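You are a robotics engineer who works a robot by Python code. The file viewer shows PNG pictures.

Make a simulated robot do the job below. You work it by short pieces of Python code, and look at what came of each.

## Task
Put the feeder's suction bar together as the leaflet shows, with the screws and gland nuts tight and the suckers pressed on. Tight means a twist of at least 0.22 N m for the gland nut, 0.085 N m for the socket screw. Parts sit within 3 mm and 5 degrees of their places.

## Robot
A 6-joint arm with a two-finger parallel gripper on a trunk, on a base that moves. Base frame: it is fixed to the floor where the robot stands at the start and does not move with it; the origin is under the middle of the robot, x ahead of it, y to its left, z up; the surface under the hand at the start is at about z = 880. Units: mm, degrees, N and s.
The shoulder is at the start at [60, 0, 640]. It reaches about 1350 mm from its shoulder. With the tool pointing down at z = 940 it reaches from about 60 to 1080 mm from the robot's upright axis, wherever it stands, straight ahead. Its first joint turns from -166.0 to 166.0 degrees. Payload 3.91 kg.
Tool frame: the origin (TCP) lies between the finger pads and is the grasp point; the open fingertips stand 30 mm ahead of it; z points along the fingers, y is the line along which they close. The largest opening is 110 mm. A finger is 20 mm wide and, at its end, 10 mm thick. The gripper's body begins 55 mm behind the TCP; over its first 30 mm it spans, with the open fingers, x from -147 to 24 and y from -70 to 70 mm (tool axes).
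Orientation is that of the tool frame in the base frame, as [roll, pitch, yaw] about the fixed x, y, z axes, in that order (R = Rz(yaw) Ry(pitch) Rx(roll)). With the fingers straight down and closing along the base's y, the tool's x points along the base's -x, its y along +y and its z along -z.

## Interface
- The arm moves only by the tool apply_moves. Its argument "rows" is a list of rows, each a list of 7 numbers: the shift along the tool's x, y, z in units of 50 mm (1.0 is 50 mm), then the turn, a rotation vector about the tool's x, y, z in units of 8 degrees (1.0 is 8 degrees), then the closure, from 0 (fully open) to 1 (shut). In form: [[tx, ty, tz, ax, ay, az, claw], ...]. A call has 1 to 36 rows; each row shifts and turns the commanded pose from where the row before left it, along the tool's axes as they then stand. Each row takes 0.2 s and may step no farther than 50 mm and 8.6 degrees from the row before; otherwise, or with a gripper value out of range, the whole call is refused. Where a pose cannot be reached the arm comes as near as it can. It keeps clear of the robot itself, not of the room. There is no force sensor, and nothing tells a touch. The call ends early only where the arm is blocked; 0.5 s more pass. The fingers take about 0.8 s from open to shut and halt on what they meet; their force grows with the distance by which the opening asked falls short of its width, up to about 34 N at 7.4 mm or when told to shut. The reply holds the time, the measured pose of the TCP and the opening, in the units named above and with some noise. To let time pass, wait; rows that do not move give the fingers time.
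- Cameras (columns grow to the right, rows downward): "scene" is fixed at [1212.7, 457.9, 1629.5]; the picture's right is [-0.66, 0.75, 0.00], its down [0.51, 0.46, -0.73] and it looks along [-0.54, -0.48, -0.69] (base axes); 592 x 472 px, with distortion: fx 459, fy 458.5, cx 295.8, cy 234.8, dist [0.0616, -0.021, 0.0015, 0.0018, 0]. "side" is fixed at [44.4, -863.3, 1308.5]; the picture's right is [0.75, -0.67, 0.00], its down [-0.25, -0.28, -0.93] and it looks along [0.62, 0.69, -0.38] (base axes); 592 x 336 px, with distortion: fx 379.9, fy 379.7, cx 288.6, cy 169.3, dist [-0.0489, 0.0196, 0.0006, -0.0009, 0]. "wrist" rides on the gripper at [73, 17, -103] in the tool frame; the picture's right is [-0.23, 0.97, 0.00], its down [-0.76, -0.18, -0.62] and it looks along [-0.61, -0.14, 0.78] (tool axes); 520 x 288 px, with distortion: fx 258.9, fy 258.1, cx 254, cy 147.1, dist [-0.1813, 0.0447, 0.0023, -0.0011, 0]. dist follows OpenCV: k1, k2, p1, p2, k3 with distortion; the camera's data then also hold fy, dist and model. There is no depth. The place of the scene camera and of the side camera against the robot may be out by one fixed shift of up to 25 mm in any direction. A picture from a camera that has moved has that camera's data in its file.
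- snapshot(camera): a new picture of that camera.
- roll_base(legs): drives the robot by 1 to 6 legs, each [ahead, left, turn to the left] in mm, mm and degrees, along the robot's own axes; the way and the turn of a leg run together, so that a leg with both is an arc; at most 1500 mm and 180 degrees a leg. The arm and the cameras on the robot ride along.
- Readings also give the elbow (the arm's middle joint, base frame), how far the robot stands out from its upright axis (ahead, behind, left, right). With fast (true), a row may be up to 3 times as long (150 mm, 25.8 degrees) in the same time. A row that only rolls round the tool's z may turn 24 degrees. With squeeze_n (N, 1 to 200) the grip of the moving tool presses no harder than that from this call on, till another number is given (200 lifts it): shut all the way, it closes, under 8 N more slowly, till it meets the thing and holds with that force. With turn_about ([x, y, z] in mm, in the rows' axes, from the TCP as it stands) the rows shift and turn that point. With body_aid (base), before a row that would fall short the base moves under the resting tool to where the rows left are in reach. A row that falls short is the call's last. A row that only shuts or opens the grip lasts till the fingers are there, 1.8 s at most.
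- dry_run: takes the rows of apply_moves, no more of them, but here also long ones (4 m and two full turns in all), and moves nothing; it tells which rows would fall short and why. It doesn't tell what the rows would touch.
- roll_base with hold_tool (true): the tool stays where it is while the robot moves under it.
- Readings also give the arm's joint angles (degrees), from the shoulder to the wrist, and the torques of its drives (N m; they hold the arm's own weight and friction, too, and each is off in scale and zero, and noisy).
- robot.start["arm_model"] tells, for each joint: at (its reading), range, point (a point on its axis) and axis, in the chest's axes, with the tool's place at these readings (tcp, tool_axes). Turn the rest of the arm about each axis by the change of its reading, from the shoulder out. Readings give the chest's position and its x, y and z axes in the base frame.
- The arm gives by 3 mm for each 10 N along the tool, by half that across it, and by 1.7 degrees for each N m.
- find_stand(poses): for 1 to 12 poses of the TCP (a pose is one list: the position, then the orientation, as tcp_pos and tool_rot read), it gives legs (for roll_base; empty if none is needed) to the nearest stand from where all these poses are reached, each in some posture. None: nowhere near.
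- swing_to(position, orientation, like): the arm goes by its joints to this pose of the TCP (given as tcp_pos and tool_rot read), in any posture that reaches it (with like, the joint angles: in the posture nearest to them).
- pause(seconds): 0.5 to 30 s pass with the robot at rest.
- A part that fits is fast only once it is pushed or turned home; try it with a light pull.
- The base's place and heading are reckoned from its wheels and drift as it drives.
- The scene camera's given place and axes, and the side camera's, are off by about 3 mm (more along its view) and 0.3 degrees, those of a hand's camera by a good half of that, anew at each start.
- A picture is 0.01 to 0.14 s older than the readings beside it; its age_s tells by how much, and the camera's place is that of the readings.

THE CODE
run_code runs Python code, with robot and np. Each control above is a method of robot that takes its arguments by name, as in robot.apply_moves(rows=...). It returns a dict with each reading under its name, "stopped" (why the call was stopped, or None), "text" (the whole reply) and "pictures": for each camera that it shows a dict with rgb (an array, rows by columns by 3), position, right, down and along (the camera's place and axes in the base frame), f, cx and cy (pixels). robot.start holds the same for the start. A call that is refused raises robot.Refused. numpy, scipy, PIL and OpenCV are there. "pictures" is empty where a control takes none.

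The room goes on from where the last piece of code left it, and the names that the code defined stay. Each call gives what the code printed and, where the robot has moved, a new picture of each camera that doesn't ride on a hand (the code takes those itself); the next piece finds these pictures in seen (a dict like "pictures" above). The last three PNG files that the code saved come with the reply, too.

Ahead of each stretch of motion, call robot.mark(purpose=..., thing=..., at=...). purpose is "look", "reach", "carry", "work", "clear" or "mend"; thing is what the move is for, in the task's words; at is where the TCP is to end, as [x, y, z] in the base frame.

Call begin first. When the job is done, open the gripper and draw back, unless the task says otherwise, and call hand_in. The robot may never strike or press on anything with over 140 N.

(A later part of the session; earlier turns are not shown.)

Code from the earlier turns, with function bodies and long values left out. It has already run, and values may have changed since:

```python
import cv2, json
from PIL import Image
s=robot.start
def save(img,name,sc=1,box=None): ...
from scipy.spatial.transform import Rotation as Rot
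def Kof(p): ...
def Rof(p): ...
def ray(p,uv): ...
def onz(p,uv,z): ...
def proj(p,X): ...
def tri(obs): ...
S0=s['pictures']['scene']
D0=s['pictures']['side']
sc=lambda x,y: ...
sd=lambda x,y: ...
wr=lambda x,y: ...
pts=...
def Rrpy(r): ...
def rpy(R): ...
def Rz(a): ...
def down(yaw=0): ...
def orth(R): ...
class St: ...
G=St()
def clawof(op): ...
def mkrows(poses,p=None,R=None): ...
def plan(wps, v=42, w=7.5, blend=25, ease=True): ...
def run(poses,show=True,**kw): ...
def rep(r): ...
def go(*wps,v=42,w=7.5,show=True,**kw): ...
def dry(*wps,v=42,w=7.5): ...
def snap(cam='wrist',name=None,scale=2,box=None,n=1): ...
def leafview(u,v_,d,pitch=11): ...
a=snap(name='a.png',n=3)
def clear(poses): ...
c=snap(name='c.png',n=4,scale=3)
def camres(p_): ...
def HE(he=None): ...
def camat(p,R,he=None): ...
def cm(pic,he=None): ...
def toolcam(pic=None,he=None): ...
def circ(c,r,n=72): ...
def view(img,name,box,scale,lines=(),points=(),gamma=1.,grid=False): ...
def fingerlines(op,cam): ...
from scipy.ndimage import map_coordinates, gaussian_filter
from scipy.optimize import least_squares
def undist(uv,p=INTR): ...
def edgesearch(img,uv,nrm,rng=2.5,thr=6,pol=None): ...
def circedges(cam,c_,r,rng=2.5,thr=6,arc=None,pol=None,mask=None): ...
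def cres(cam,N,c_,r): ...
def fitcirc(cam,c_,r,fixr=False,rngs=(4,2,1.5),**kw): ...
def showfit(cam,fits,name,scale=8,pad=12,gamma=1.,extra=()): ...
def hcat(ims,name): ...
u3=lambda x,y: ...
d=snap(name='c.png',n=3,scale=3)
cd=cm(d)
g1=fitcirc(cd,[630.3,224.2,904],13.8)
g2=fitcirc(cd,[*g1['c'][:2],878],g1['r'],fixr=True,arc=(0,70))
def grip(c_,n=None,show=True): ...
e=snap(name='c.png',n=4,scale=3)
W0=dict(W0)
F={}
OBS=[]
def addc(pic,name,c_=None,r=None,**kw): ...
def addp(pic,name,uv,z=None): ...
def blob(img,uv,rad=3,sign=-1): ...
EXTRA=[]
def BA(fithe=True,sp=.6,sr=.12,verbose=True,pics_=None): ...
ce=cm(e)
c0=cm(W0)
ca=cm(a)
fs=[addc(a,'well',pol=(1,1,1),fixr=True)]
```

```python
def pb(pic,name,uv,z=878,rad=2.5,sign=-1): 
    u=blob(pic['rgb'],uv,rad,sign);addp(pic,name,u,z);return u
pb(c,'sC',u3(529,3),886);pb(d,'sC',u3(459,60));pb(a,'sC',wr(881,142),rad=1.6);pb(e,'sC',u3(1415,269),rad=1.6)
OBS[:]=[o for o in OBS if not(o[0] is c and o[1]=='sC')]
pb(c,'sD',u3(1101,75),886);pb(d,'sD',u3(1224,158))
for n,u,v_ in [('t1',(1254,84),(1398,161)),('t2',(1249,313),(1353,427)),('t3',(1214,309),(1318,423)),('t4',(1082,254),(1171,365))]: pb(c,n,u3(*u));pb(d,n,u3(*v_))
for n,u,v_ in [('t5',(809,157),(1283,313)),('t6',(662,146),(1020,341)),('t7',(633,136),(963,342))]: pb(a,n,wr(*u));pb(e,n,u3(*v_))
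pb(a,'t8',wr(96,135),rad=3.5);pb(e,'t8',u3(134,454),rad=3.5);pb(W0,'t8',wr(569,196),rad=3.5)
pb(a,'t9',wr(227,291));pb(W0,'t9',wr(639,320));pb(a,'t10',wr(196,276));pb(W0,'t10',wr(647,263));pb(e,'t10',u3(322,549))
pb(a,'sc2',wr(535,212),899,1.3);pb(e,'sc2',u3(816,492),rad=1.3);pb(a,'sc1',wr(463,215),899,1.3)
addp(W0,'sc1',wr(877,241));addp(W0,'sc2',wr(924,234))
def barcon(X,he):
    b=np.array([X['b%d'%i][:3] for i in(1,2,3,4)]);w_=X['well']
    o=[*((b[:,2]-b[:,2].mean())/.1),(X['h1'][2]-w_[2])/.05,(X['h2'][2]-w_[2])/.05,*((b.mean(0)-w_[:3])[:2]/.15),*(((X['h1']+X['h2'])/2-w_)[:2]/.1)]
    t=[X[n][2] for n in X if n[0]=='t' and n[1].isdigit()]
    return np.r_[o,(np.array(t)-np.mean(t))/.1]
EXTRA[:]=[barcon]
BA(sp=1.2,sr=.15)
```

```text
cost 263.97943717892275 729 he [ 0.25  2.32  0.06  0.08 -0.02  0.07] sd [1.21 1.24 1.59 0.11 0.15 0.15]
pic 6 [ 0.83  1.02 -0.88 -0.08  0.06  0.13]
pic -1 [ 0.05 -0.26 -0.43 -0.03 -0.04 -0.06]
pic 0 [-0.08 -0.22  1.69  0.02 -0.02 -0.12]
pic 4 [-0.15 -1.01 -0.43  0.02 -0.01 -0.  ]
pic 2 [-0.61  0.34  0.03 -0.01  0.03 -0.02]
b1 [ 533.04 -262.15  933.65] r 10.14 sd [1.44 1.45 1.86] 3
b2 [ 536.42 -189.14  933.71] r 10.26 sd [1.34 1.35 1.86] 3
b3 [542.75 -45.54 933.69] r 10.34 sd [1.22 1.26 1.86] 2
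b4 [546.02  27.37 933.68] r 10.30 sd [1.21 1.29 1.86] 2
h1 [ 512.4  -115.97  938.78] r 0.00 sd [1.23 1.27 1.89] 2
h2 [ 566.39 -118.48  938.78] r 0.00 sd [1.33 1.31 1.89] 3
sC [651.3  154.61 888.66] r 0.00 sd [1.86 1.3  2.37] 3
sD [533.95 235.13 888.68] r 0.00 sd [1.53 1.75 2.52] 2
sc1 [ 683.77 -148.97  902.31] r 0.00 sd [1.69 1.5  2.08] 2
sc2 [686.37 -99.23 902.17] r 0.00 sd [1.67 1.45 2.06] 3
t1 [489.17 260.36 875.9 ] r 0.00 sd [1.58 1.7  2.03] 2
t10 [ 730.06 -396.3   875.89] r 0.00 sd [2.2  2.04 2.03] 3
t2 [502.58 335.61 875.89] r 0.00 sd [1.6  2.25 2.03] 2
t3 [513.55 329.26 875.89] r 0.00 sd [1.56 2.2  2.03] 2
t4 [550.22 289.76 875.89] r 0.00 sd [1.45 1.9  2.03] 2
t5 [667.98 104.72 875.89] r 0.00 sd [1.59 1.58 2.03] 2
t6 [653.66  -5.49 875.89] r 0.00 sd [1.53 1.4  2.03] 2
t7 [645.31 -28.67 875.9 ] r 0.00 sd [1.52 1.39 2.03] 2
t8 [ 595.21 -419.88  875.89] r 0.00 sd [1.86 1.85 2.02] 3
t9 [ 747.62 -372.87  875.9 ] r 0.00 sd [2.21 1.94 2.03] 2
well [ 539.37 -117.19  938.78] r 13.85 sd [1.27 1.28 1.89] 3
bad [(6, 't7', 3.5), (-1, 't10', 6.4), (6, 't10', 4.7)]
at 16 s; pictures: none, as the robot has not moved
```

```python
def lineedges(cam,A,B,rng=2.5,thr=5,n=None,pol=None):
    A=np.array(A,float);B=np.array(B,float);u=proj(cam,[A,B]);n=n or max(int(np.linalg.norm(u[1]-u[0])/1.3),4)
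    uv=proj(cam,np.linspace(A,B,n));tg=np.gradient(uv,axis=0);tg/=np.linalg.norm(tg,axis=1)[:,None]
    e_,ok=edgesearch(cam['rgb'],uv,np.c_[tg[:,1],-tg[:,0]],rng,thr,pol);return e_[ok]
def lres(cam,N,A,B):
    R_=Rof(cam);n_=np.cross((np.array(A)-cam['position'])@R_,(np.array(B)-cam['position'])@R_);return N@n_/np.hypot(n_[0],n_[1])*cam['f']
FL=[];ims=[]
for pic,op in((a,110),(W0,110),(c,55),(d,38)):
    tc=toolcam(pic,np.zeros(6));E=[]
    for sg in(-1,1):
        for nm,A,B in [('far',(-10,sg*op/2,26),(-10,sg*op/2,0)),('tipin',(8,sg*op/2,30),(-8,sg*op/2,30)),('tip',(10,sg*(op/2+1.5),30),(10,sg*(op/2+6),30)),('out',(9,sg*(op/2+9.5),25),(9,sg*(op/2+9.5),10))]:
            e_=lineedges(tc,A,B,2.5);
            if len(e_)<3: continue
            r_=lres(tc,undist(e_),A,B);print(pic['id'],sg,nm,len(e_),'%.2f %.2f'%(np.median(r_),r_.std()));FL.append((pic['id'],op,sg,nm,undist(e_)));E.append(e_)
    ims.append(view(pic['rgb'],None,(130,60,410,180),5,[],E))
Image.fromarray(np.vstack(ims[::2])).save('o1.png')
for he in(np.zeros(6),G.he):
    tc=toolcam(e,he)
    for z,arc in((48,(0,80)),(20,(180,60))):
        f=fitcirc(tc,[0,0,z],13.3,fixr=True,arc=arc);print(f['c'],f['rms'])
bs=[blob(a['rgb'],wr(*u),2) for u in[(180,457),(293,445),(661,392),(823,363)]]
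for he in(np.zeros(6),G.he):
    tc=toolcam(None,he);print([ (lambda o,d_:o+d_*(24-o[0])/d_[0])(*ray(tc,u)) for u in bs])
```

```text
0 -1 far 23 0.74 0.11
0 -1 tipin 17 0.10 0.05
0 -1 tip 5 -0.63 0.24
0 -1 out 13 0.33 0.28
0 1 far 22 0.33 0.64
0 1 tipin 18 1.04 1.13
0 1 tip 6 0.11 0.17
0 1 out 12 0.53 0.27
-1 -1 far 23 0.74 0.12
-1 -1 tipin 17 0.10 0.05
-1 -1 tip 5 -0.63 0.24
-1 -1 out 13 0.33 0.26
-1 1 far 22 0.33 0.23
-1 1 tipin 18 1.09 0.84
-1 1 tip 6 0.05 0.16
-1 1 out 12 0.47 0.28
2 -1 far 18 1.27 0.95
2 -1 tipin 18 1.37 0.56
2 -1 tip 5 -0.31 0.34
2 -1 out 11 1.47 0.70
2 1 far 20 0.31 0.87
2 1 tipin 18 0.98 0.92
2 1 tip 6 -0.10 0.20
2 1 out 10 -0.64 0.11
4 -1 far 17 1.61 0.45
4 -1 tipin 16 0.81 0.36
4 -1 tip 5 -0.41 0.24
4 -1 out 11 1.76 0.14
4 1 far 21 1.12 0.62
4 1 tipin 18 0.41 0.57
4 1 tip 6 0.42 0.29
4 1 out 10 -0.99 0.25
[-0.17 -0.82 48.  ] 0.3398828459254235
[-1.91 -1.07 20.  ] 0.18379065324222352
[ 0.08  1.2  48.  ] 0.3329413649785629
[-1.67  0.96 20.  ] 0.1760631732547288
[array([ 24.  , -43.95, -63.4 ]), array([ 24.  , -24.18, -63.34]), array([ 24.  ,  24.08, -63.21]), array([ 24.  ,  44.05, -63.25])]
[array([ 24.  , -42.14, -63.18]), array([ 24.  , -22.23, -63.11]), array([ 24.  ,  26.31, -62.97]), array([ 24.  ,  46.36, -63.  ])]
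at 16 s; pictures: o1.png
```

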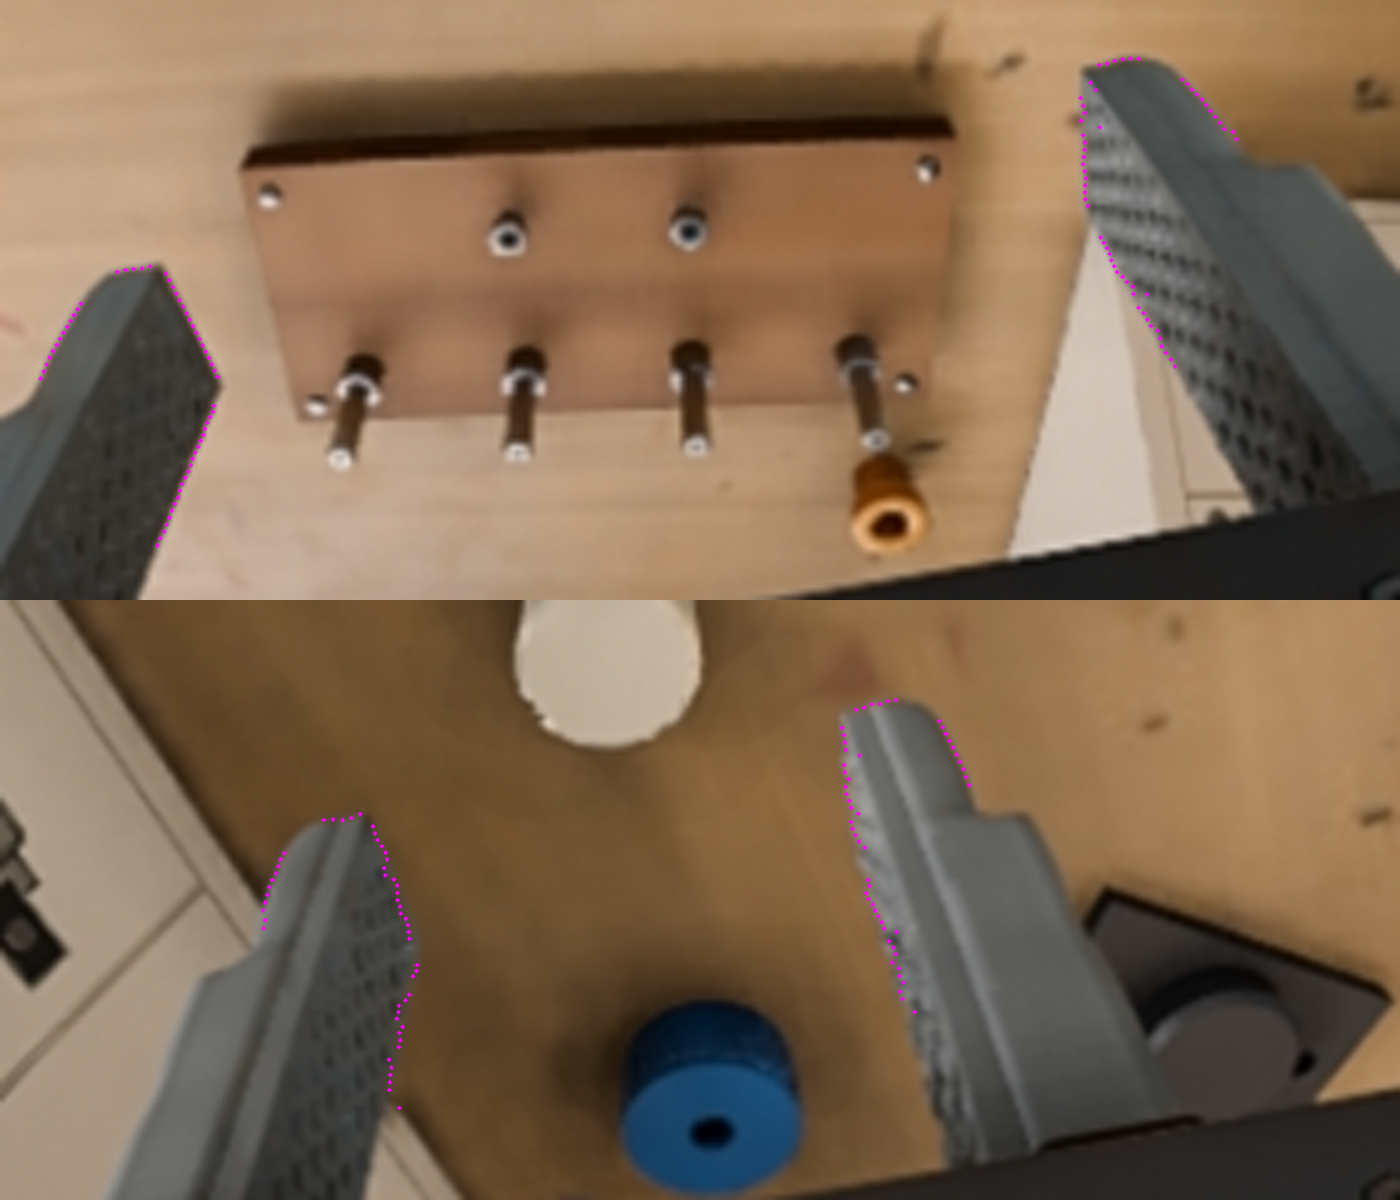

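```python
BSN=undist(np.array(bs))
def toolcon(X,he):
    tc=toolcam(None,he);d_=BSN@Rof(tc).T;o=tc['position'];Q=o+d_*((24-o[0])/d_[:,0])[:,None]
    out=[(Q[0,1]+Q[3,1])/.25,(Q[1,1]+Q[2,1])/.25,(Q[0,2]-Q[3,2])/.2,(Q[1,2]-Q[2,2])/.2]
    for pid,op,sg,nm,N in FL:
        if pid==0 and nm!='out' and not(sg==1 and nm=='tipin'):
            A,B=dict(far=((-10,sg*55,26),(-10,sg*55,0)),tipin=((8,sg*55,30),(-8,sg*55,30)),tip=((10,sg*56.5,30),(10,sg*61,30)))[nm]
            out.append(np.median(lres(tc,N,A,B))/.5)
    return out
EXTRA[:]=[barcon,toolcon]
OBS[:]=[o for o in OBS if o[1] not in('t10','t7')]
BA(sp=1.2,sr=.15);print(np.array(toolcon(None,G.he)))
tc=toolcam(e)
fa=fitcirc(tc,[0,0,48],13.3,arc=(0,85));fb=fitcirc(tc,[0,0,20],13.3,arc=(180,80));showfit(tc,[fa,fb],'o1.png',10);
```

```text
cost 116.65022530412091 718 he [ 0.19  0.21  0.23 -0.02 -0.06  0.1 ] sd [0.35 0.21 0.56 0.07 0.13 0.09]
pic 6 [ 1.32  1.28 -0.7  -0.09  0.09  0.14]
pic -1 [ 0.04 -0.36 -0.67 -0.07 -0.02 -0.07]
pic 0 [-0.07 -0.2   2.    0.   -0.04 -0.14]
pic 4 [-0.51 -0.96 -0.66  0.03 -0.01 -0.01]
pic 2 [-0.84  0.31  0.08 -0.01  0.03 -0.02]
b1 [ 533.56 -263.84  933.25] r 10.14 sd [0.8  0.8  1.22] 3
b2 [ 537.   -190.81  933.34] r 10.27 sd [0.74 0.71 1.22] 3
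b3 [543.48 -47.03 933.31] r 10.37 sd [0.7  0.76 1.22] 2
b4 [546.82  26.1  933.31] r 10.33 sd [0.71 0.9  1.22] 2
h1 [ 512.99 -117.55  938.53] r 0.00 sd [0.69 0.71 1.26] 2
h2 [ 567.05 -120.08  938.53] r 0.00 sd [0.76 0.7  1.26] 3
sC [652.92 154.31 887.74] r 0.00 sd [1.02 0.85 1.61] 3
sD [535.26 235.18 888.02] r 0.00 sd [1.14 1.39 2.09] 2
sc1 [ 684.58 -150.66  902.09] r 0.00 sd [1.14 0.79 1.52] 2
sc2 [ 687.27 -100.83  901.94] r 0.00 sd [1.12 0.77 1.48] 3
t1 [490.27 260.58 875.2 ] r 0.00 sd [1.27 1.35 1.44] 2
t2 [503.73 336.21 875.2 ] r 0.00 sd [1.21 1.91 1.44] 2
t3 [514.75 329.8  875.2 ] r 0.00 sd [1.14 1.85 1.44] 2
t4 [551.59 290.03 875.2 ] r 0.00 sd [0.93 1.53 1.44] 2
t5 [669.42 103.94 875.2 ] r 0.00 sd [1.07 1.24 1.44] 2
t6 [654.87  -6.76 875.2 ] r 0.00 sd [1.   0.9  1.44] 2
t8 [ 595.74 -421.69  875.19] r 0.00 sd [1.12 1.22 1.44] 3
t9 [ 748.42 -374.87  875.21] r 0.00 sd [1.52 1.18 1.44] 2
well [ 540.   -118.77  938.54] r 13.87 sd [0.71 0.7  1.26] 3
bad []
[ 0.55  0.08  0.04 -0.17  1.58 -0.45 -0.45  0.21  0.09]
  c [ 0.12 -0.63 48.  ] r 13.17 rms 0.27 n 37
  c [-2.31 -0.75 20.  ] r 12.79 rms 0.32 n 43
at 16 s; pictures: o1.png
```

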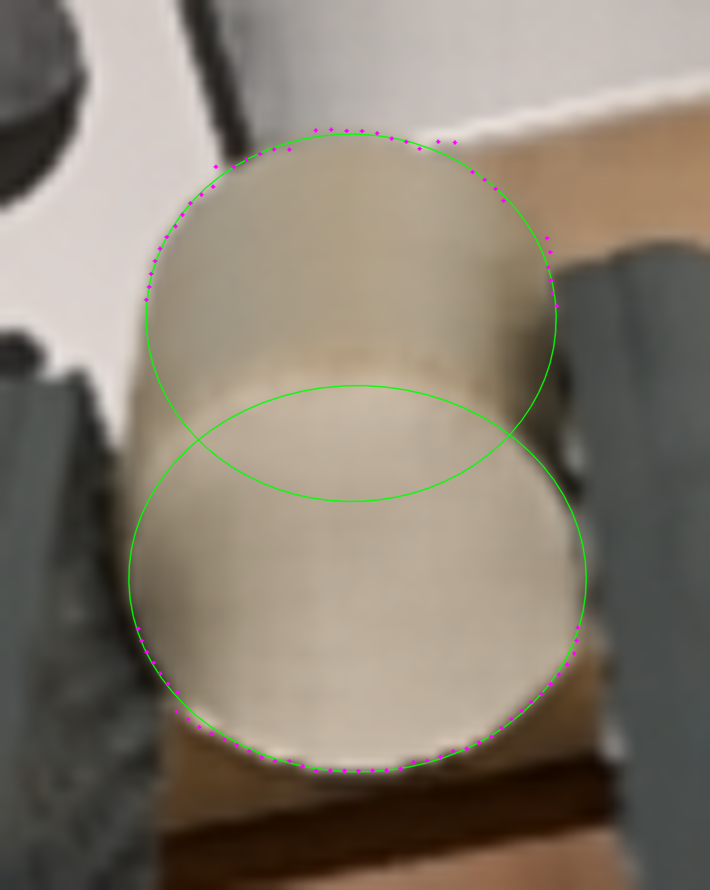

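```python
go(((538.4,-119,998),),v=25)
f_=snap(name='c.png',n=4,scale=3);print(camres(f_))
cf=cm(f_);fs=[]
for n in('b1','b2','b3','b4'): fs.append(addc(f_,n,pol=(1,1,1),rngs=(4,2,1.5)))
fs.append(addc(f_,'well',pol=(1,1,1),arc=(0,60),fixr=True))
addp(f_,'h1',blob(f_['rgb'],proj(cf,F['h1']['c']),4))
BA(sp=1.2,sr=.15)
cf=cm(f_);view(f_['rgb'],'o1.png',(200,30,310,150),9,[proj(cf,circ(F['well']['c'],F['well']['r']))]);
```

```text
t 17.8 tcp [536.5, -118.2, 997.0] err [-1.9  0.8 -1. ] rot err [-0.1, 0.01, 0.2] open 26.3 q [13.9, -10.3, 0.0, 108.0, -0.1, 82.2, -11.0] tq [-0.13, -11.96, 1.18, -20.23, -0.38, 0.26, 0.0]
[-0.59  2.    0.6 ]
cost 169.00304789613455 988 he [ 0.16  0.22  0.2  -0.01 -0.04  0.09] sd [0.35 0.2  0.55 0.07 0.13 0.09]
pic 6 [ 1.5   1.04 -0.55 -0.08  0.07  0.09]
pic -1 [ 0.17 -0.43 -0.64 -0.09 -0.05 -0.09]
pic 0 [ 0.14 -0.47  2.15  0.01 -0.05 -0.17]
pic 4 [-0.28 -1.13 -0.51  0.02 -0.01 -0.01]
pic 2 [-0.66  0.21  0.1  -0.01  0.03 -0.02]
pic 7 [-0.89  0.8  -0.55 -0.06  0.07  0.12]
b1 [ 533.65 -264.16  933.36] r 10.17 sd [0.73 0.74 1.09] 4
b2 [ 537.12 -191.15  933.43] r 10.32 sd [0.68 0.64 1.1 ] 4
b3 [543.69 -47.36 933.39] r 10.33 sd [0.64 0.67 1.1 ] 3
b4 [547.11  25.88 933.44] r 10.28 sd [0.65 0.82 1.1 ] 3
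h1 [ 513.15 -117.87  938.39] r 0.00 sd [0.63 0.62 1.14] 3
h2 [ 567.2  -120.39  938.39] r 0.00 sd [0.7  0.62 1.14] 3
sC [653.31 154.11 887.68] r 0.00 sd [0.97 0.84 1.54] 3
sD [535.53 234.95 888.17] r 0.00 sd [1.11 1.36 2.02] 2
sc1 [ 684.73 -151.02  902.08] r 0.00 sd [1.07 0.72 1.41] 2
sc2 [ 687.5  -101.21  901.94] r 0.00 sd [1.06 0.7  1.37] 3
t1 [490.6  260.27 875.42] r 0.00 sd [1.22 1.29 1.32] 2
t2 [504.06 335.8  875.41] r 0.00 sd [1.18 1.81 1.32] 2
t3 [515.07 329.4  875.41] r 0.00 sd [1.11 1.76 1.32] 2
t4 [551.87 289.7  875.42] r 0.00 sd [0.9  1.46 1.32] 2
t5 [669.61 103.51 875.41] r 0.00 sd [1.01 1.17 1.32] 2
t6 [655.01  -7.13 875.41] r 0.00 sd [0.93 0.83 1.32] 2
t8 [ 595.7  -421.99  875.41] r 0.00 sd [1.04 1.17 1.32] 3
t9 [ 748.4  -375.2   875.43] r 0.00 sd [1.43 1.13 1.32] 2
well [ 540.12 -119.08  938.39] r 13.94 sd [0.65 0.61 1.14] 4
bad []
at 18 s; pictures: scene, side, c.png, o1.png
```

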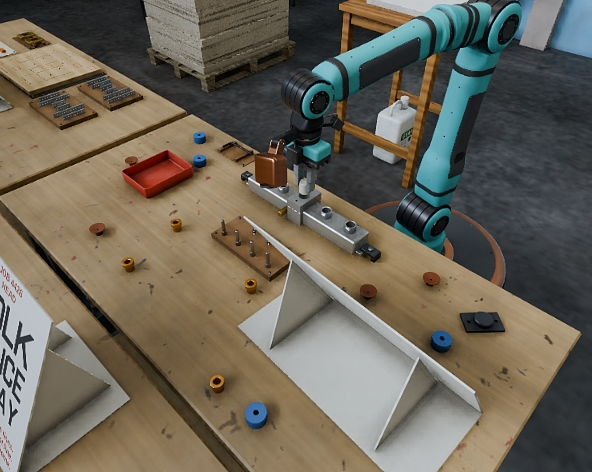

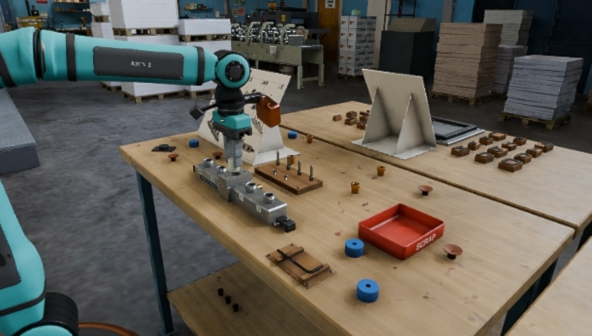

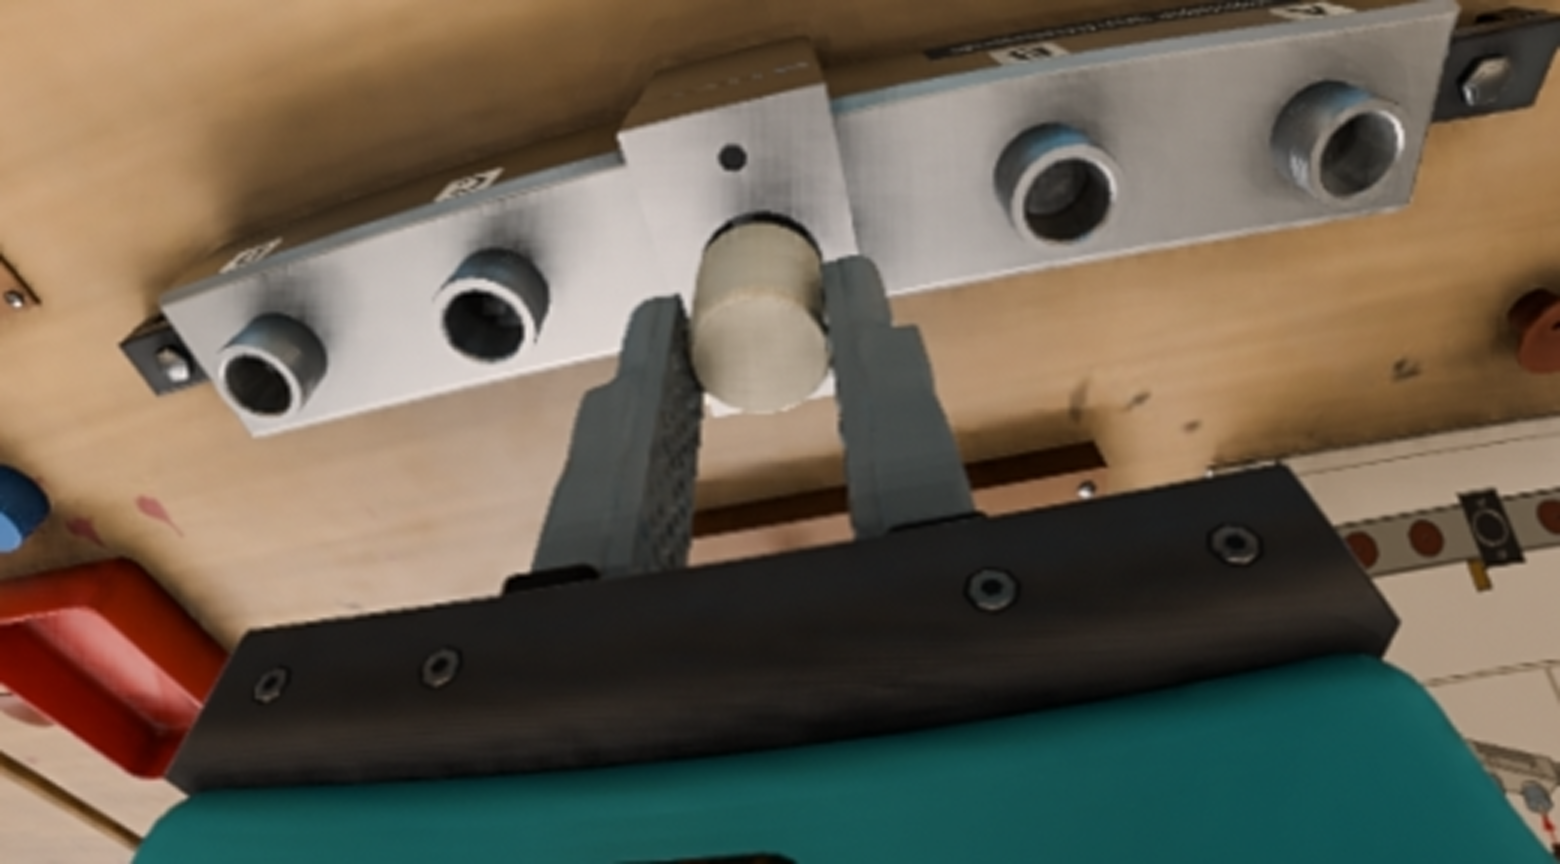

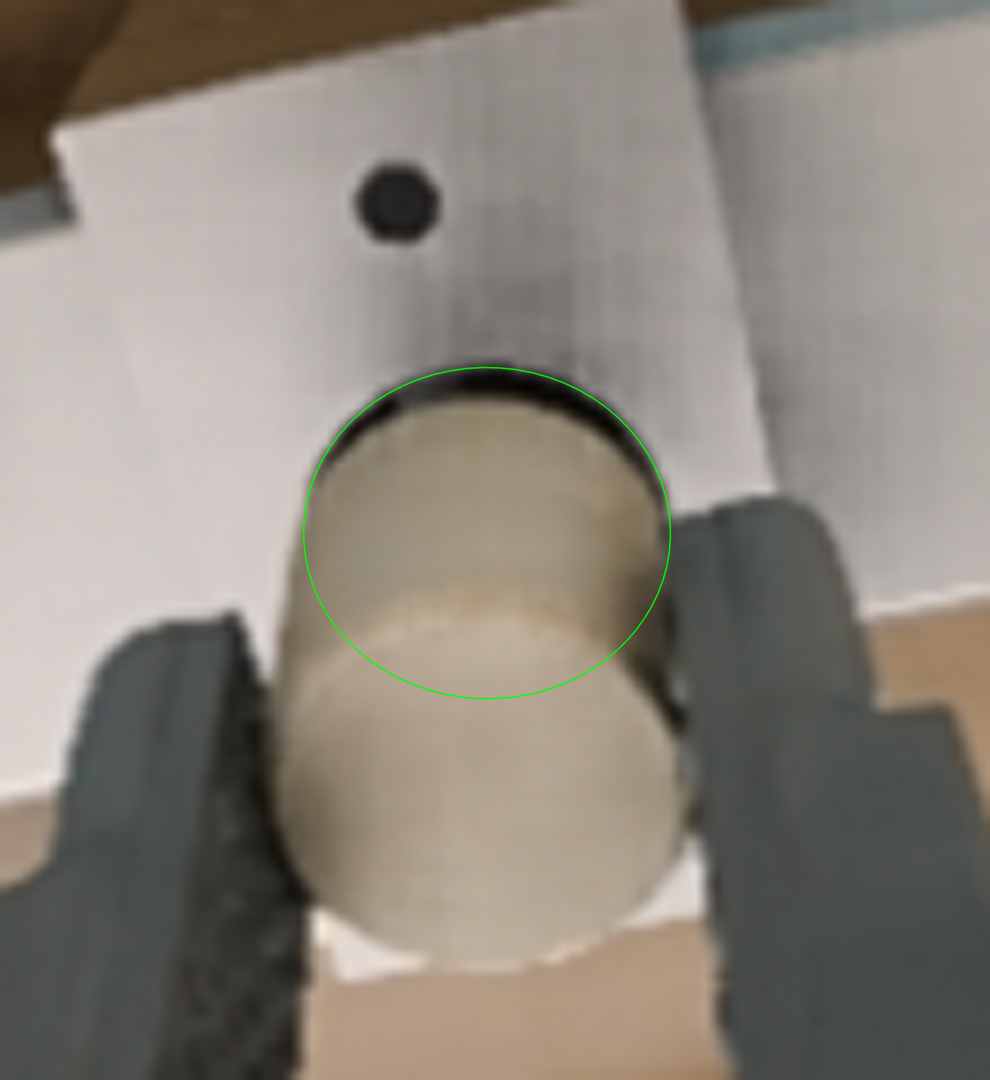

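```python
def handmask(op,extra=()):
    m=np.zeros((288,520),np.uint8);tc=toolcam()
    def hull(P_): cv2.fillConvexPoly(m,cv2.convexHull(np.round(proj(tc,P_)).astype(np.int32)),1)
    for sg in(-1,1):
        hull([(x,sg*(op/2+y),z) for x in(-10,10) for y in(0,10) for z in(30,0,-30)])
        hull([(x,sg*(op/2+y),z) for x in(-10,11) for y in(0,17) for z in(3,-20,-45)])
    cv2.fillPoly(m,[np.array([(40,250),(80,208),(250,185),(428,152),(470,205),(520,230),(520,288),(30,288)])],1)
    for P_ in extra: hull(P_)
    m=cv2.dilate(m,np.ones((5,5),np.uint8))
    return lambda e_:m[np.clip(np.round(e_[:,1]).astype(int),0,287),np.clip(np.round(e_[:,0]).astype(int),0,519)]==0
def solve_d(pic,sp=1.5,sr=.12):
    obs=[o for o in OBS if o[0] is pic]
    def res(d_):
        cam=camat(pic['cmd'][0]+d_[:3],Rot.from_rotvec(d_[3:],degrees=True).as_matrix()@pic['cmd'][1]);out=[]
        for q,n,N,ty in obs:
            if ty=='c':
                r_=cres(cam,N,F[n]['c'],F[n]['r']); r_=np.sign(r_)*np.sqrt(np.log1p((r_/.4)**2))*.4/.25*np.sqrt(min(1,10/len(N)))
            else:
                v=(F[n]['c']-cam['position'])@Rof(cam); r_=(v[:2]/v[2]-N[0,:2])*259; r_=np.sign(r_)*np.sqrt(np.log1p((r_/.6)**2))*.6/.25
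            out.append(r_)
        return np.concatenate(out+[(d_-[0,0,0,-.06,.05,.1])/[sp,sp,sp,sr,sr,sr]])
    o=least_squares(res,pic.get('d',np.zeros(6)));pic['d']=o.x;return o
CIRCS=['b1','b2','b3','b4'];PTS=['h1','h2']
def loc(pic,op,extra=(),circs=None,pts_=None,d0=None):
    mk=handmask(op,extra)
    if d0 is not None: pic['d']=np.array(d0,float)
    for it in range(2):
        cam=cm(pic);OBS[:]=[o for o in OBS if o[0] is not pic]
        for n in (CIRCS if circs is None else circs):
            uv=proj(cam,circ(F[n]['c'],F[n]['r'],24)); v=(F[n]['c']-cam['position'])@Rof(cam)
            vis=mk(uv)&(uv[:,0]>2)&(uv[:,0]<517)&(uv[:,1]>2)&(uv[:,1]<285)
            if vis.mean()<.45 or np.hypot(v[0],v[1])>1.6*v[2]: continue
            try: addc(pic,n,pol=F[n].get('pol',(1,1,1)),rngs=(4,2,1.5) if it==0 else (1.5,1.5),mask=mk,fixr=True,arc=F[n].get('arc'))
            except Exception as ex_: pass
        for n in (PTS if pts_ is None else pts_):
            uv=proj(cam,F[n]['c']);rad=F[n].get('rad',2.4)*259/np.linalg.norm(F[n]['c']-cam['position'])
            if mk(uv+np.array([(0,0),(rad,0),(-rad,0),(0,rad),(0,-rad)])).all() and 5<uv[0]<515 and 5<uv[1]<283: addp(pic,n,blob(pic['rgb'],uv,rad,F[n].get('sign',-1)))
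        o=solve_d(pic)
    print('loc',pic['id'],'d',pic['d'],'tcp',pic['cmd'][0]+pic['d'][:3],'cost %.1f'%(2*o.cost),[o_[1] for o_ in OBS if o_[0] is pic])
    return pic['cmd'][0]+pic['d'][:3]
def cyl(x,y,z0,z1,r): return np.vstack([circ([x,y,z0],r,16),circ([x,y,z1],r,16)])
go(((540.1,-119.1,991.5),),v=10)
g=snap(n=4);loc(g,26,[cyl(-.7,-.7,18,50,13.5)],d0=f_['d'])
cg=cm(g);view(g['rgb'],'o1.png',(200,30,310,150),9,[proj(cg,circ(F['well']['c'],F['well']['r']))]);
```

```text
t 18.5 tcp [538.1, -116.3, 992.1] err [-2.   2.8  0.6] rot err [-0.09, 0.11, 0.1] open 26.3 q [13.7, -10.1, 0.0, 108.5, -0.1, 81.6, -10.8] tq [-0.58, -12.97, 1.23, -20.56, -0.22, 0.26, -0.06]
loc 8 d [-0.69  1.96 -0.5  -0.09  0.03  0.1 ] tcp [ 539.41 -117.14  991.  ] cost 38.2 ['b1', 'b2', 'b3', 'b4', 'h1']
at 19 s; pictures: scene, side, o1.png
```

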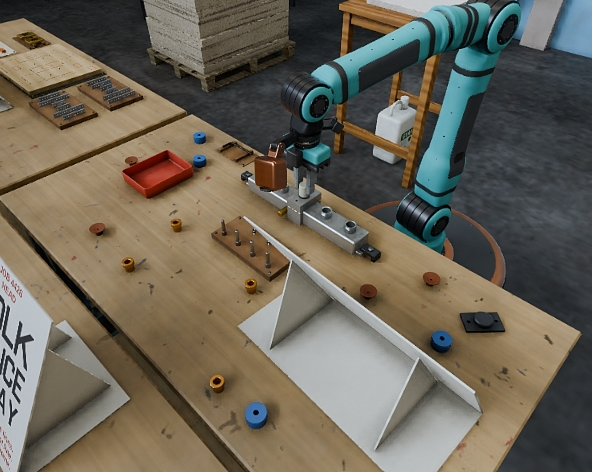

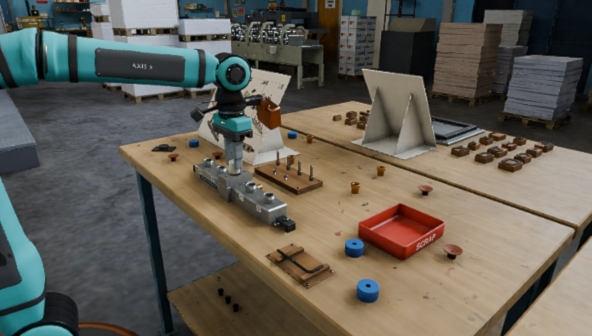

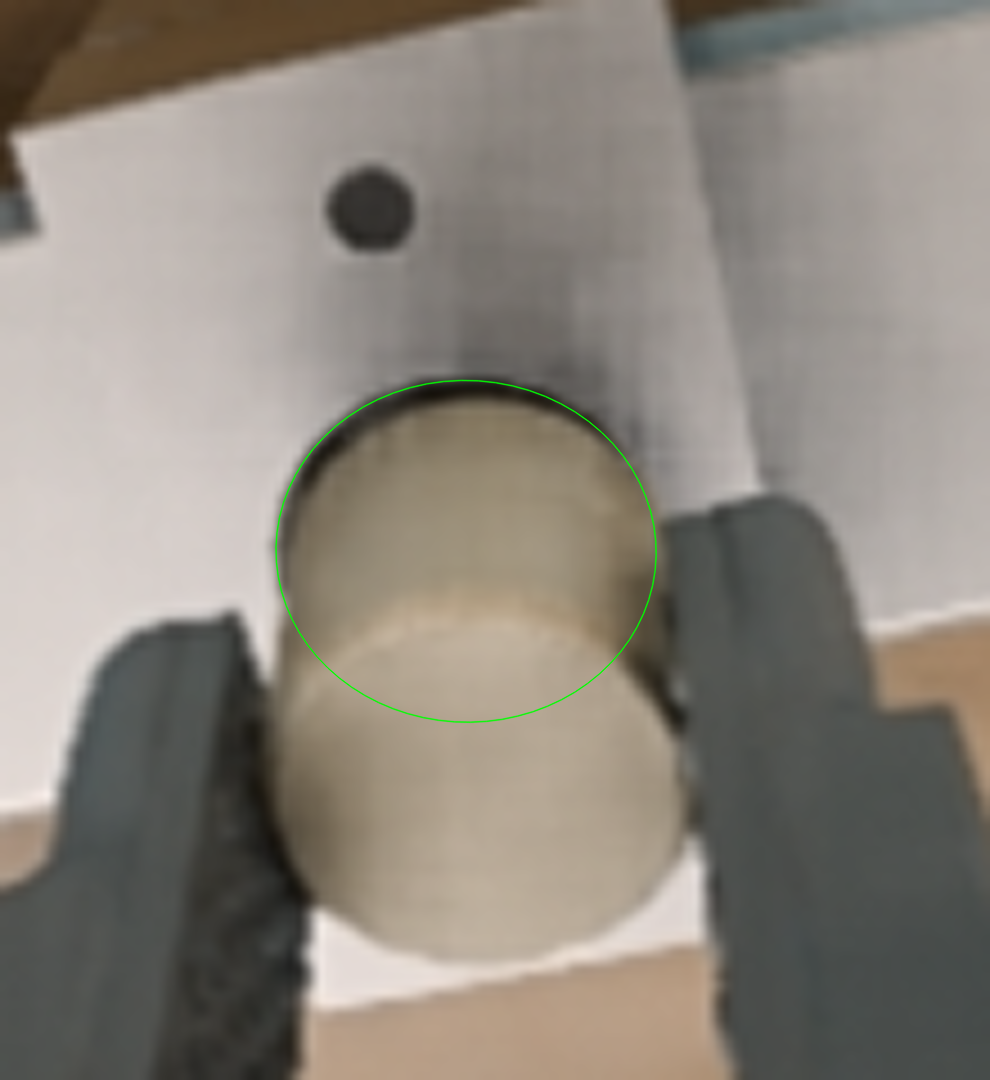

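```python
run([(np.array([540.1,-120.3,991.2]),G.R,1),(np.array([540.1,-120.3,989]),G.R,1),(np.array([540.1,-120.3,985.5]),G.R,1)])
g=snap(n=4);loc(g,26,[cyl(-.7,-.7,18,50,13.5)],d0=g.get('d',f_['d']))
cg=cm(g);view(g['rgb'],'o1.png',(200,30,310,150),9,[proj(cg,circ(F['well']['c'],F['well']['r']))]);
```

```text
t 19.6 tcp [537.9, -117.3, 983.9] err [-2.2  3.  -1.6] rot err [-0.1, 0.01, 0.1] open 26.3 q [13.9, -10.0, 0.0, 109.0, -0.1, 80.9, -11.0] tq [-0.63, -12.27, 0.52, -20.64, -0.31, 0.29, 0.03]
loc 9 d [-0.43  1.33 -0.81 -0.09  0.04  0.1 ] tcp [ 539.67 -118.97  984.69] cost 44.7 ['b1', 'b2', 'b3', 'b4', 'h1']
at 20 s; pictures: scene, side, o1.png
```

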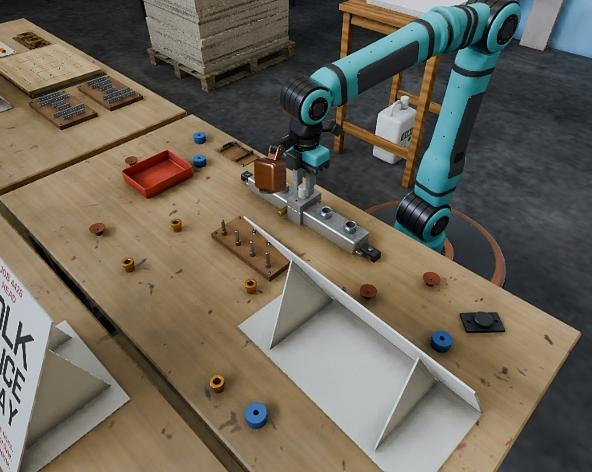

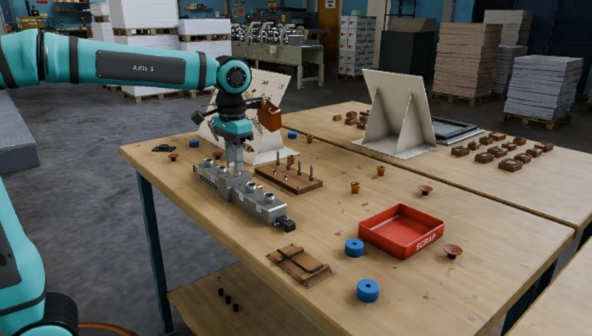

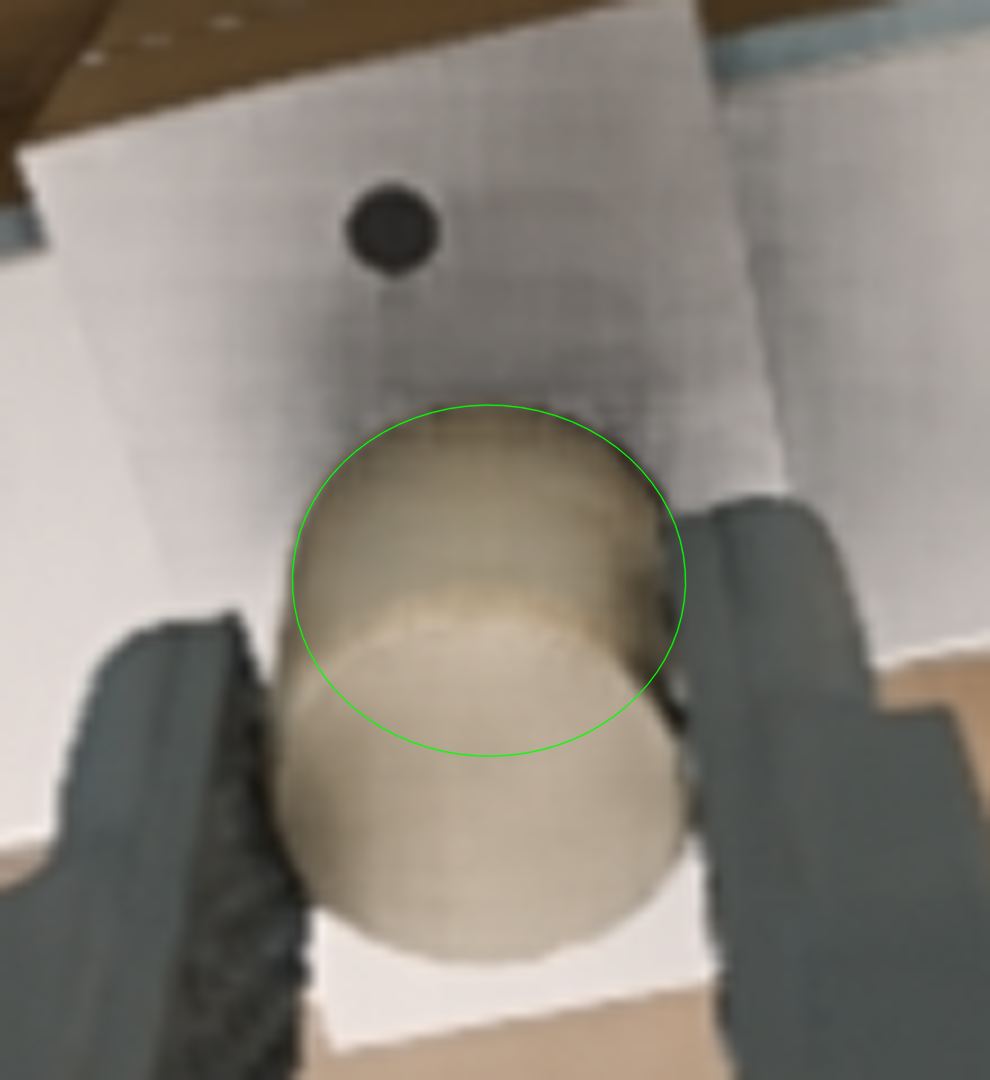

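```python
go(((540.1,-120.0,970.5),),v=6)
g1=snap(n=2);loc(g1,26,[cyl(-.7,-.7,18,50,13.5)],d0=g['d'])
robot.mark(purpose='clear',thing='filter',at=[540,-120,1020])
grip(clawof(42))
g2=snap(n=3);loc(g2,42,[cyl(-.7,-.7,18,50,13.5)],d0=g1['d'])
hcat([view(q['rgb'],None,(200,50,310,170),7,[proj(cm(q),circ(F['well']['c'],F['well']['r']))]) for q in(g1,g2)],'o1.png')
```

```text
t 20.8 tcp [536.9, -118.3, 972.6] err [-3.2  1.7  2.1] rot err [0.01, 0.1, 0.2] open 26.3 q [13.9, -9.9, 0.0, 110.3, 0.0, 79.5, -11.1] tq [-1.48, -9.58, 0.8, -17.79, -0.19, 0.08, 0.03]
loc 10 d [-0.55  0.92  1.08 -0.05  0.04  0.11] tcp [ 539.55 -119.08  971.58] cost 51.9 ['b1', 'b2', 'b3', 'b4', 'h1']
t 21.4 tcp [537.0, -118.1, 972.6] err [-3.1  1.9  2.1] rot err [0.01, 0.1, 0.2] open 42.3 q [13.9, -9.9, 0.0, 110.3, 0.0, 79.5, -11.1] tq [-1.29, -9.37, 0.87, -17.36, 0.11, 0.0, -0.05]
loc 11 d [-0.46  1.02  1.06 -0.01  0.05  0.11] tcp [ 539.64 -118.98  971.56] cost 54.8 ['b1', 'b2', 'b3', 'b4', 'h1']
at 21 s; pictures: scene, side, o1.png
```

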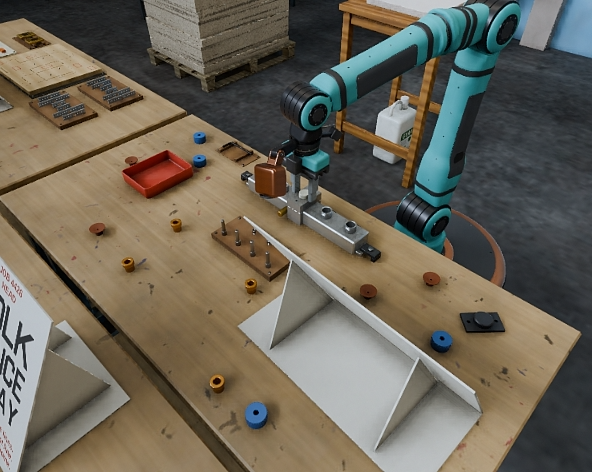

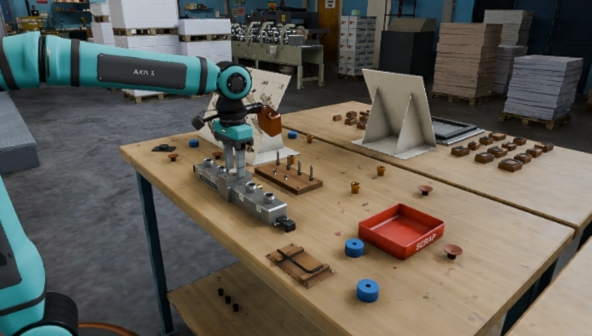

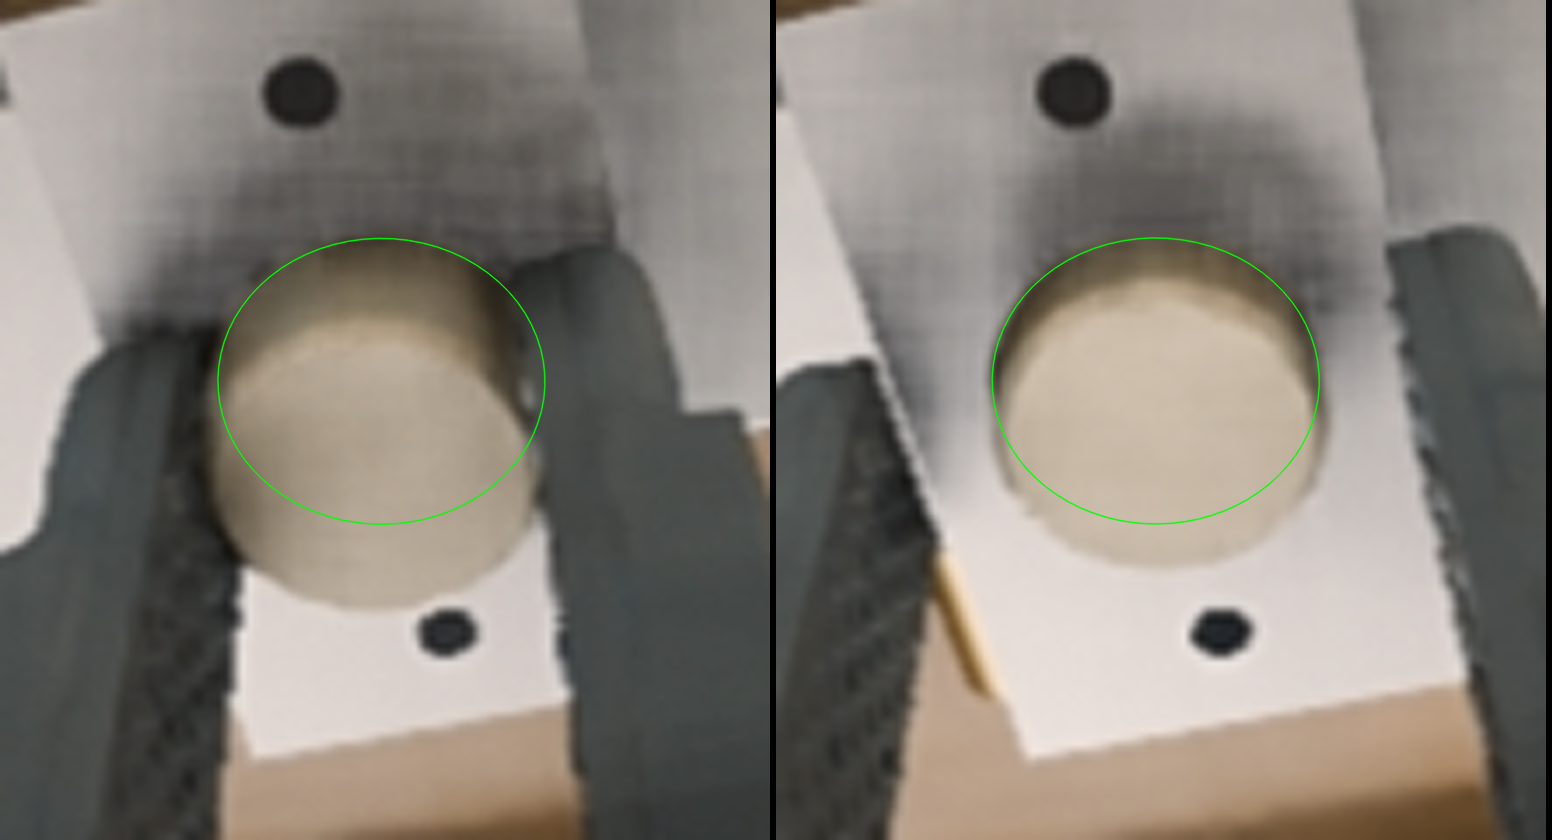

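```python
known={'b1':'boss1','b2':'boss2','b3':'boss3','b4':'boss4','well':'well','sc1':'scr1','sc2':'scr2'}
KP=[(F[k]['c'],pts[v_]) for k,v_ in known.items()]+[(np.array([630.,224.3,907.5]),pts['filter'])]
def shifted(p_,x):
    Q=Rot.from_rotvec(x[3:],degrees=True).as_matrix()@orth(Rof(p_));return dict(p_,position=p_['position']+x[:3],right=Q[:,0],down=Q[:,1],along=Q[:,2])
FIX={}
for nm,p_,i,ex2 in(('scene',S0,0,[(F['sC']['c'],sc(926,546)),(F['sD']['c'],sc(1113,509)),(F['t8']['c'],sc(444,204)),(F['t9']['c'],sc(341,307)),(F['t2']['c'],sc(1263,569))]),('side',D0,1,[(F['t8']['c'],sd(833,736)),(F['t9']['c'],sd(938,617))])):
    X=np.array([k[0] for k in KP]+[k[0] for k in ex2]);U=np.array([k[1][i] for k in KP]+[k[1] for k in ex2])
    o=least_squares(lambda x:np.r_[(proj(shifted(p_,x),X)-U).ravel()/.4,x/[12,12,12,.3,.3,.3]],np.zeros(6),loss='soft_l1');FIX[nm]=o.x;print(nm,o.x,np.abs(o.fun[:-6]).mean()*.4)
S1=shifted(S0,FIX['scene']);D1=shifted(D0,FIX['side']);P1={}
for k,(a_,b_,c_) in pts.items():
    X,r=tri([(S1,a_),(D1,b_)]);P1[k]=X;print(k,X,r)
cc=np.array([onz(S1,sc(*u),880) for u in [(1200,610),(1314,606),(1335,661),(1218,665)]]);print(cc,cc.mean(0))
print(onz(cm(c),u3(1060,361),880),onz(cm(c),u3(1223,420),880))
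pl=plan([((541,-118,1015),None,.55),((563,300,1010),down(-40),.5),((566,360,965),down(-45),.5)]);print(clear(pl),clear([(np.array([566,360,910.]),down(-45),.5)]))
```

```text
scene [ 8.1  -9.69  9.06  0.01 -0.04 -0.58] 0.2976894369967023
side [  0.43 -16.96   2.68   0.1   -0.04  -0.05] 0.2732696252267033
blue1 [ 483.2  -586.24  896.33] [0.38, 0.38]
blue2 [ 566.11 -489.26  896.35] [0.72, 0.72]
boss1 [ 531.9  -264.49  933.58] [0.24, 0.24]
boss2 [ 536.41 -191.09  933.35] [0.1, 0.1]
boss3 [544.32 -46.75 933.96] [0.51, 0.51]
boss4 [548.18  26.88 933.35] [0.05, 0.05]
well [ 540.95 -119.08  938.85] [0.34, 0.34]
suckA [ 697.32 -629.52  893.23] [0.01, 0.01]
suckB [ 916.78 -445.27  893.75] [0.7, 0.7]
suckC [653.4  154.11 894.4 ] [0.33, 0.33]
suckD [535.66 235.45 892.96] [0.72, 0.72]
nutA [ 785.63 -314.59  901.5 ] [0.29, 0.29]
nutB [ 935.48 -289.87  901.65] [0.48, 0.48]
nutC [802.86 -43.81 900.37] [0.93, 0.93]
nutD [998.59  72.43 901.01] [0.5, 0.5]
filter [630.02 223.59 907.54] [0.33, 0.33]
blue3 [660.12 324.33 896.99] [0.02, 0.02]
blue4 [994.37 162.68 898.39] [0.37, 0.37]
cover [560.93 362.15 891.76] [0.09, 0.09]
stem1 [ 731.23 -203.51  935.06] [0.27, 0.27]
stem2 [ 734.27 -153.64  934.85] [0.25, 0.25]
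stem3 [ 737.3  -103.19  935.5 ] [0.1, 0.1]
stem4 [739.77 -52.53 935.66] [0.36, 0.36]
leafTL [ 885.65  427.49 1139.31] [0.25, 0.25]
leafBL [740.63 442.09 883.41] [0.13, 0.13]
scr1 [ 683.68 -152.15  900.5 ] [0.12, 0.12]
scr2 [688.92 -98.32 899.16] [0.86, 0.86]
[[570.   320.31 880.  ]
 [516.58 375.37 880.  ]
 [550.43 403.64 880.  ]
 [603.24 349.13 880.  ]] [560.06 362.11 880.  ]
[569.5  321.18 880.  ] [520.44 374.04 880.  ]
[114, 110, 91, 81, 80, 79, 79, 80, 81, 82, 85, 83, 73, 69] [42]
at 21 s; pictures: none, as the robot has not moved
```

```python
robot.mark(purpose='reach',thing='cover',at=[561,362,914])
go(((541,-116,1012),None,.58),((558,290,1005),down(-42),.5),((561,362,960),down(-46),clawof(56)))
h=snap(name='c.png',n=4,scale=3);print(camres(h))
```

```text
t 25.8 tcp [558.0, 362.9, 961.5] err [-3.   0.9  1.5] rot err [-0.35, -0.07, 0.3] open 56.3 q [-36.2, 2.1, 0.0, 99.2, -0.3, 78.6, 81.9] tq [-0.32, -26.24, 0.93, -20.97, -0.54, 0.34, -0.03]
[-2.32  1.28  2.8 ]
at 26 s; pictures: scene, side, c.png
```

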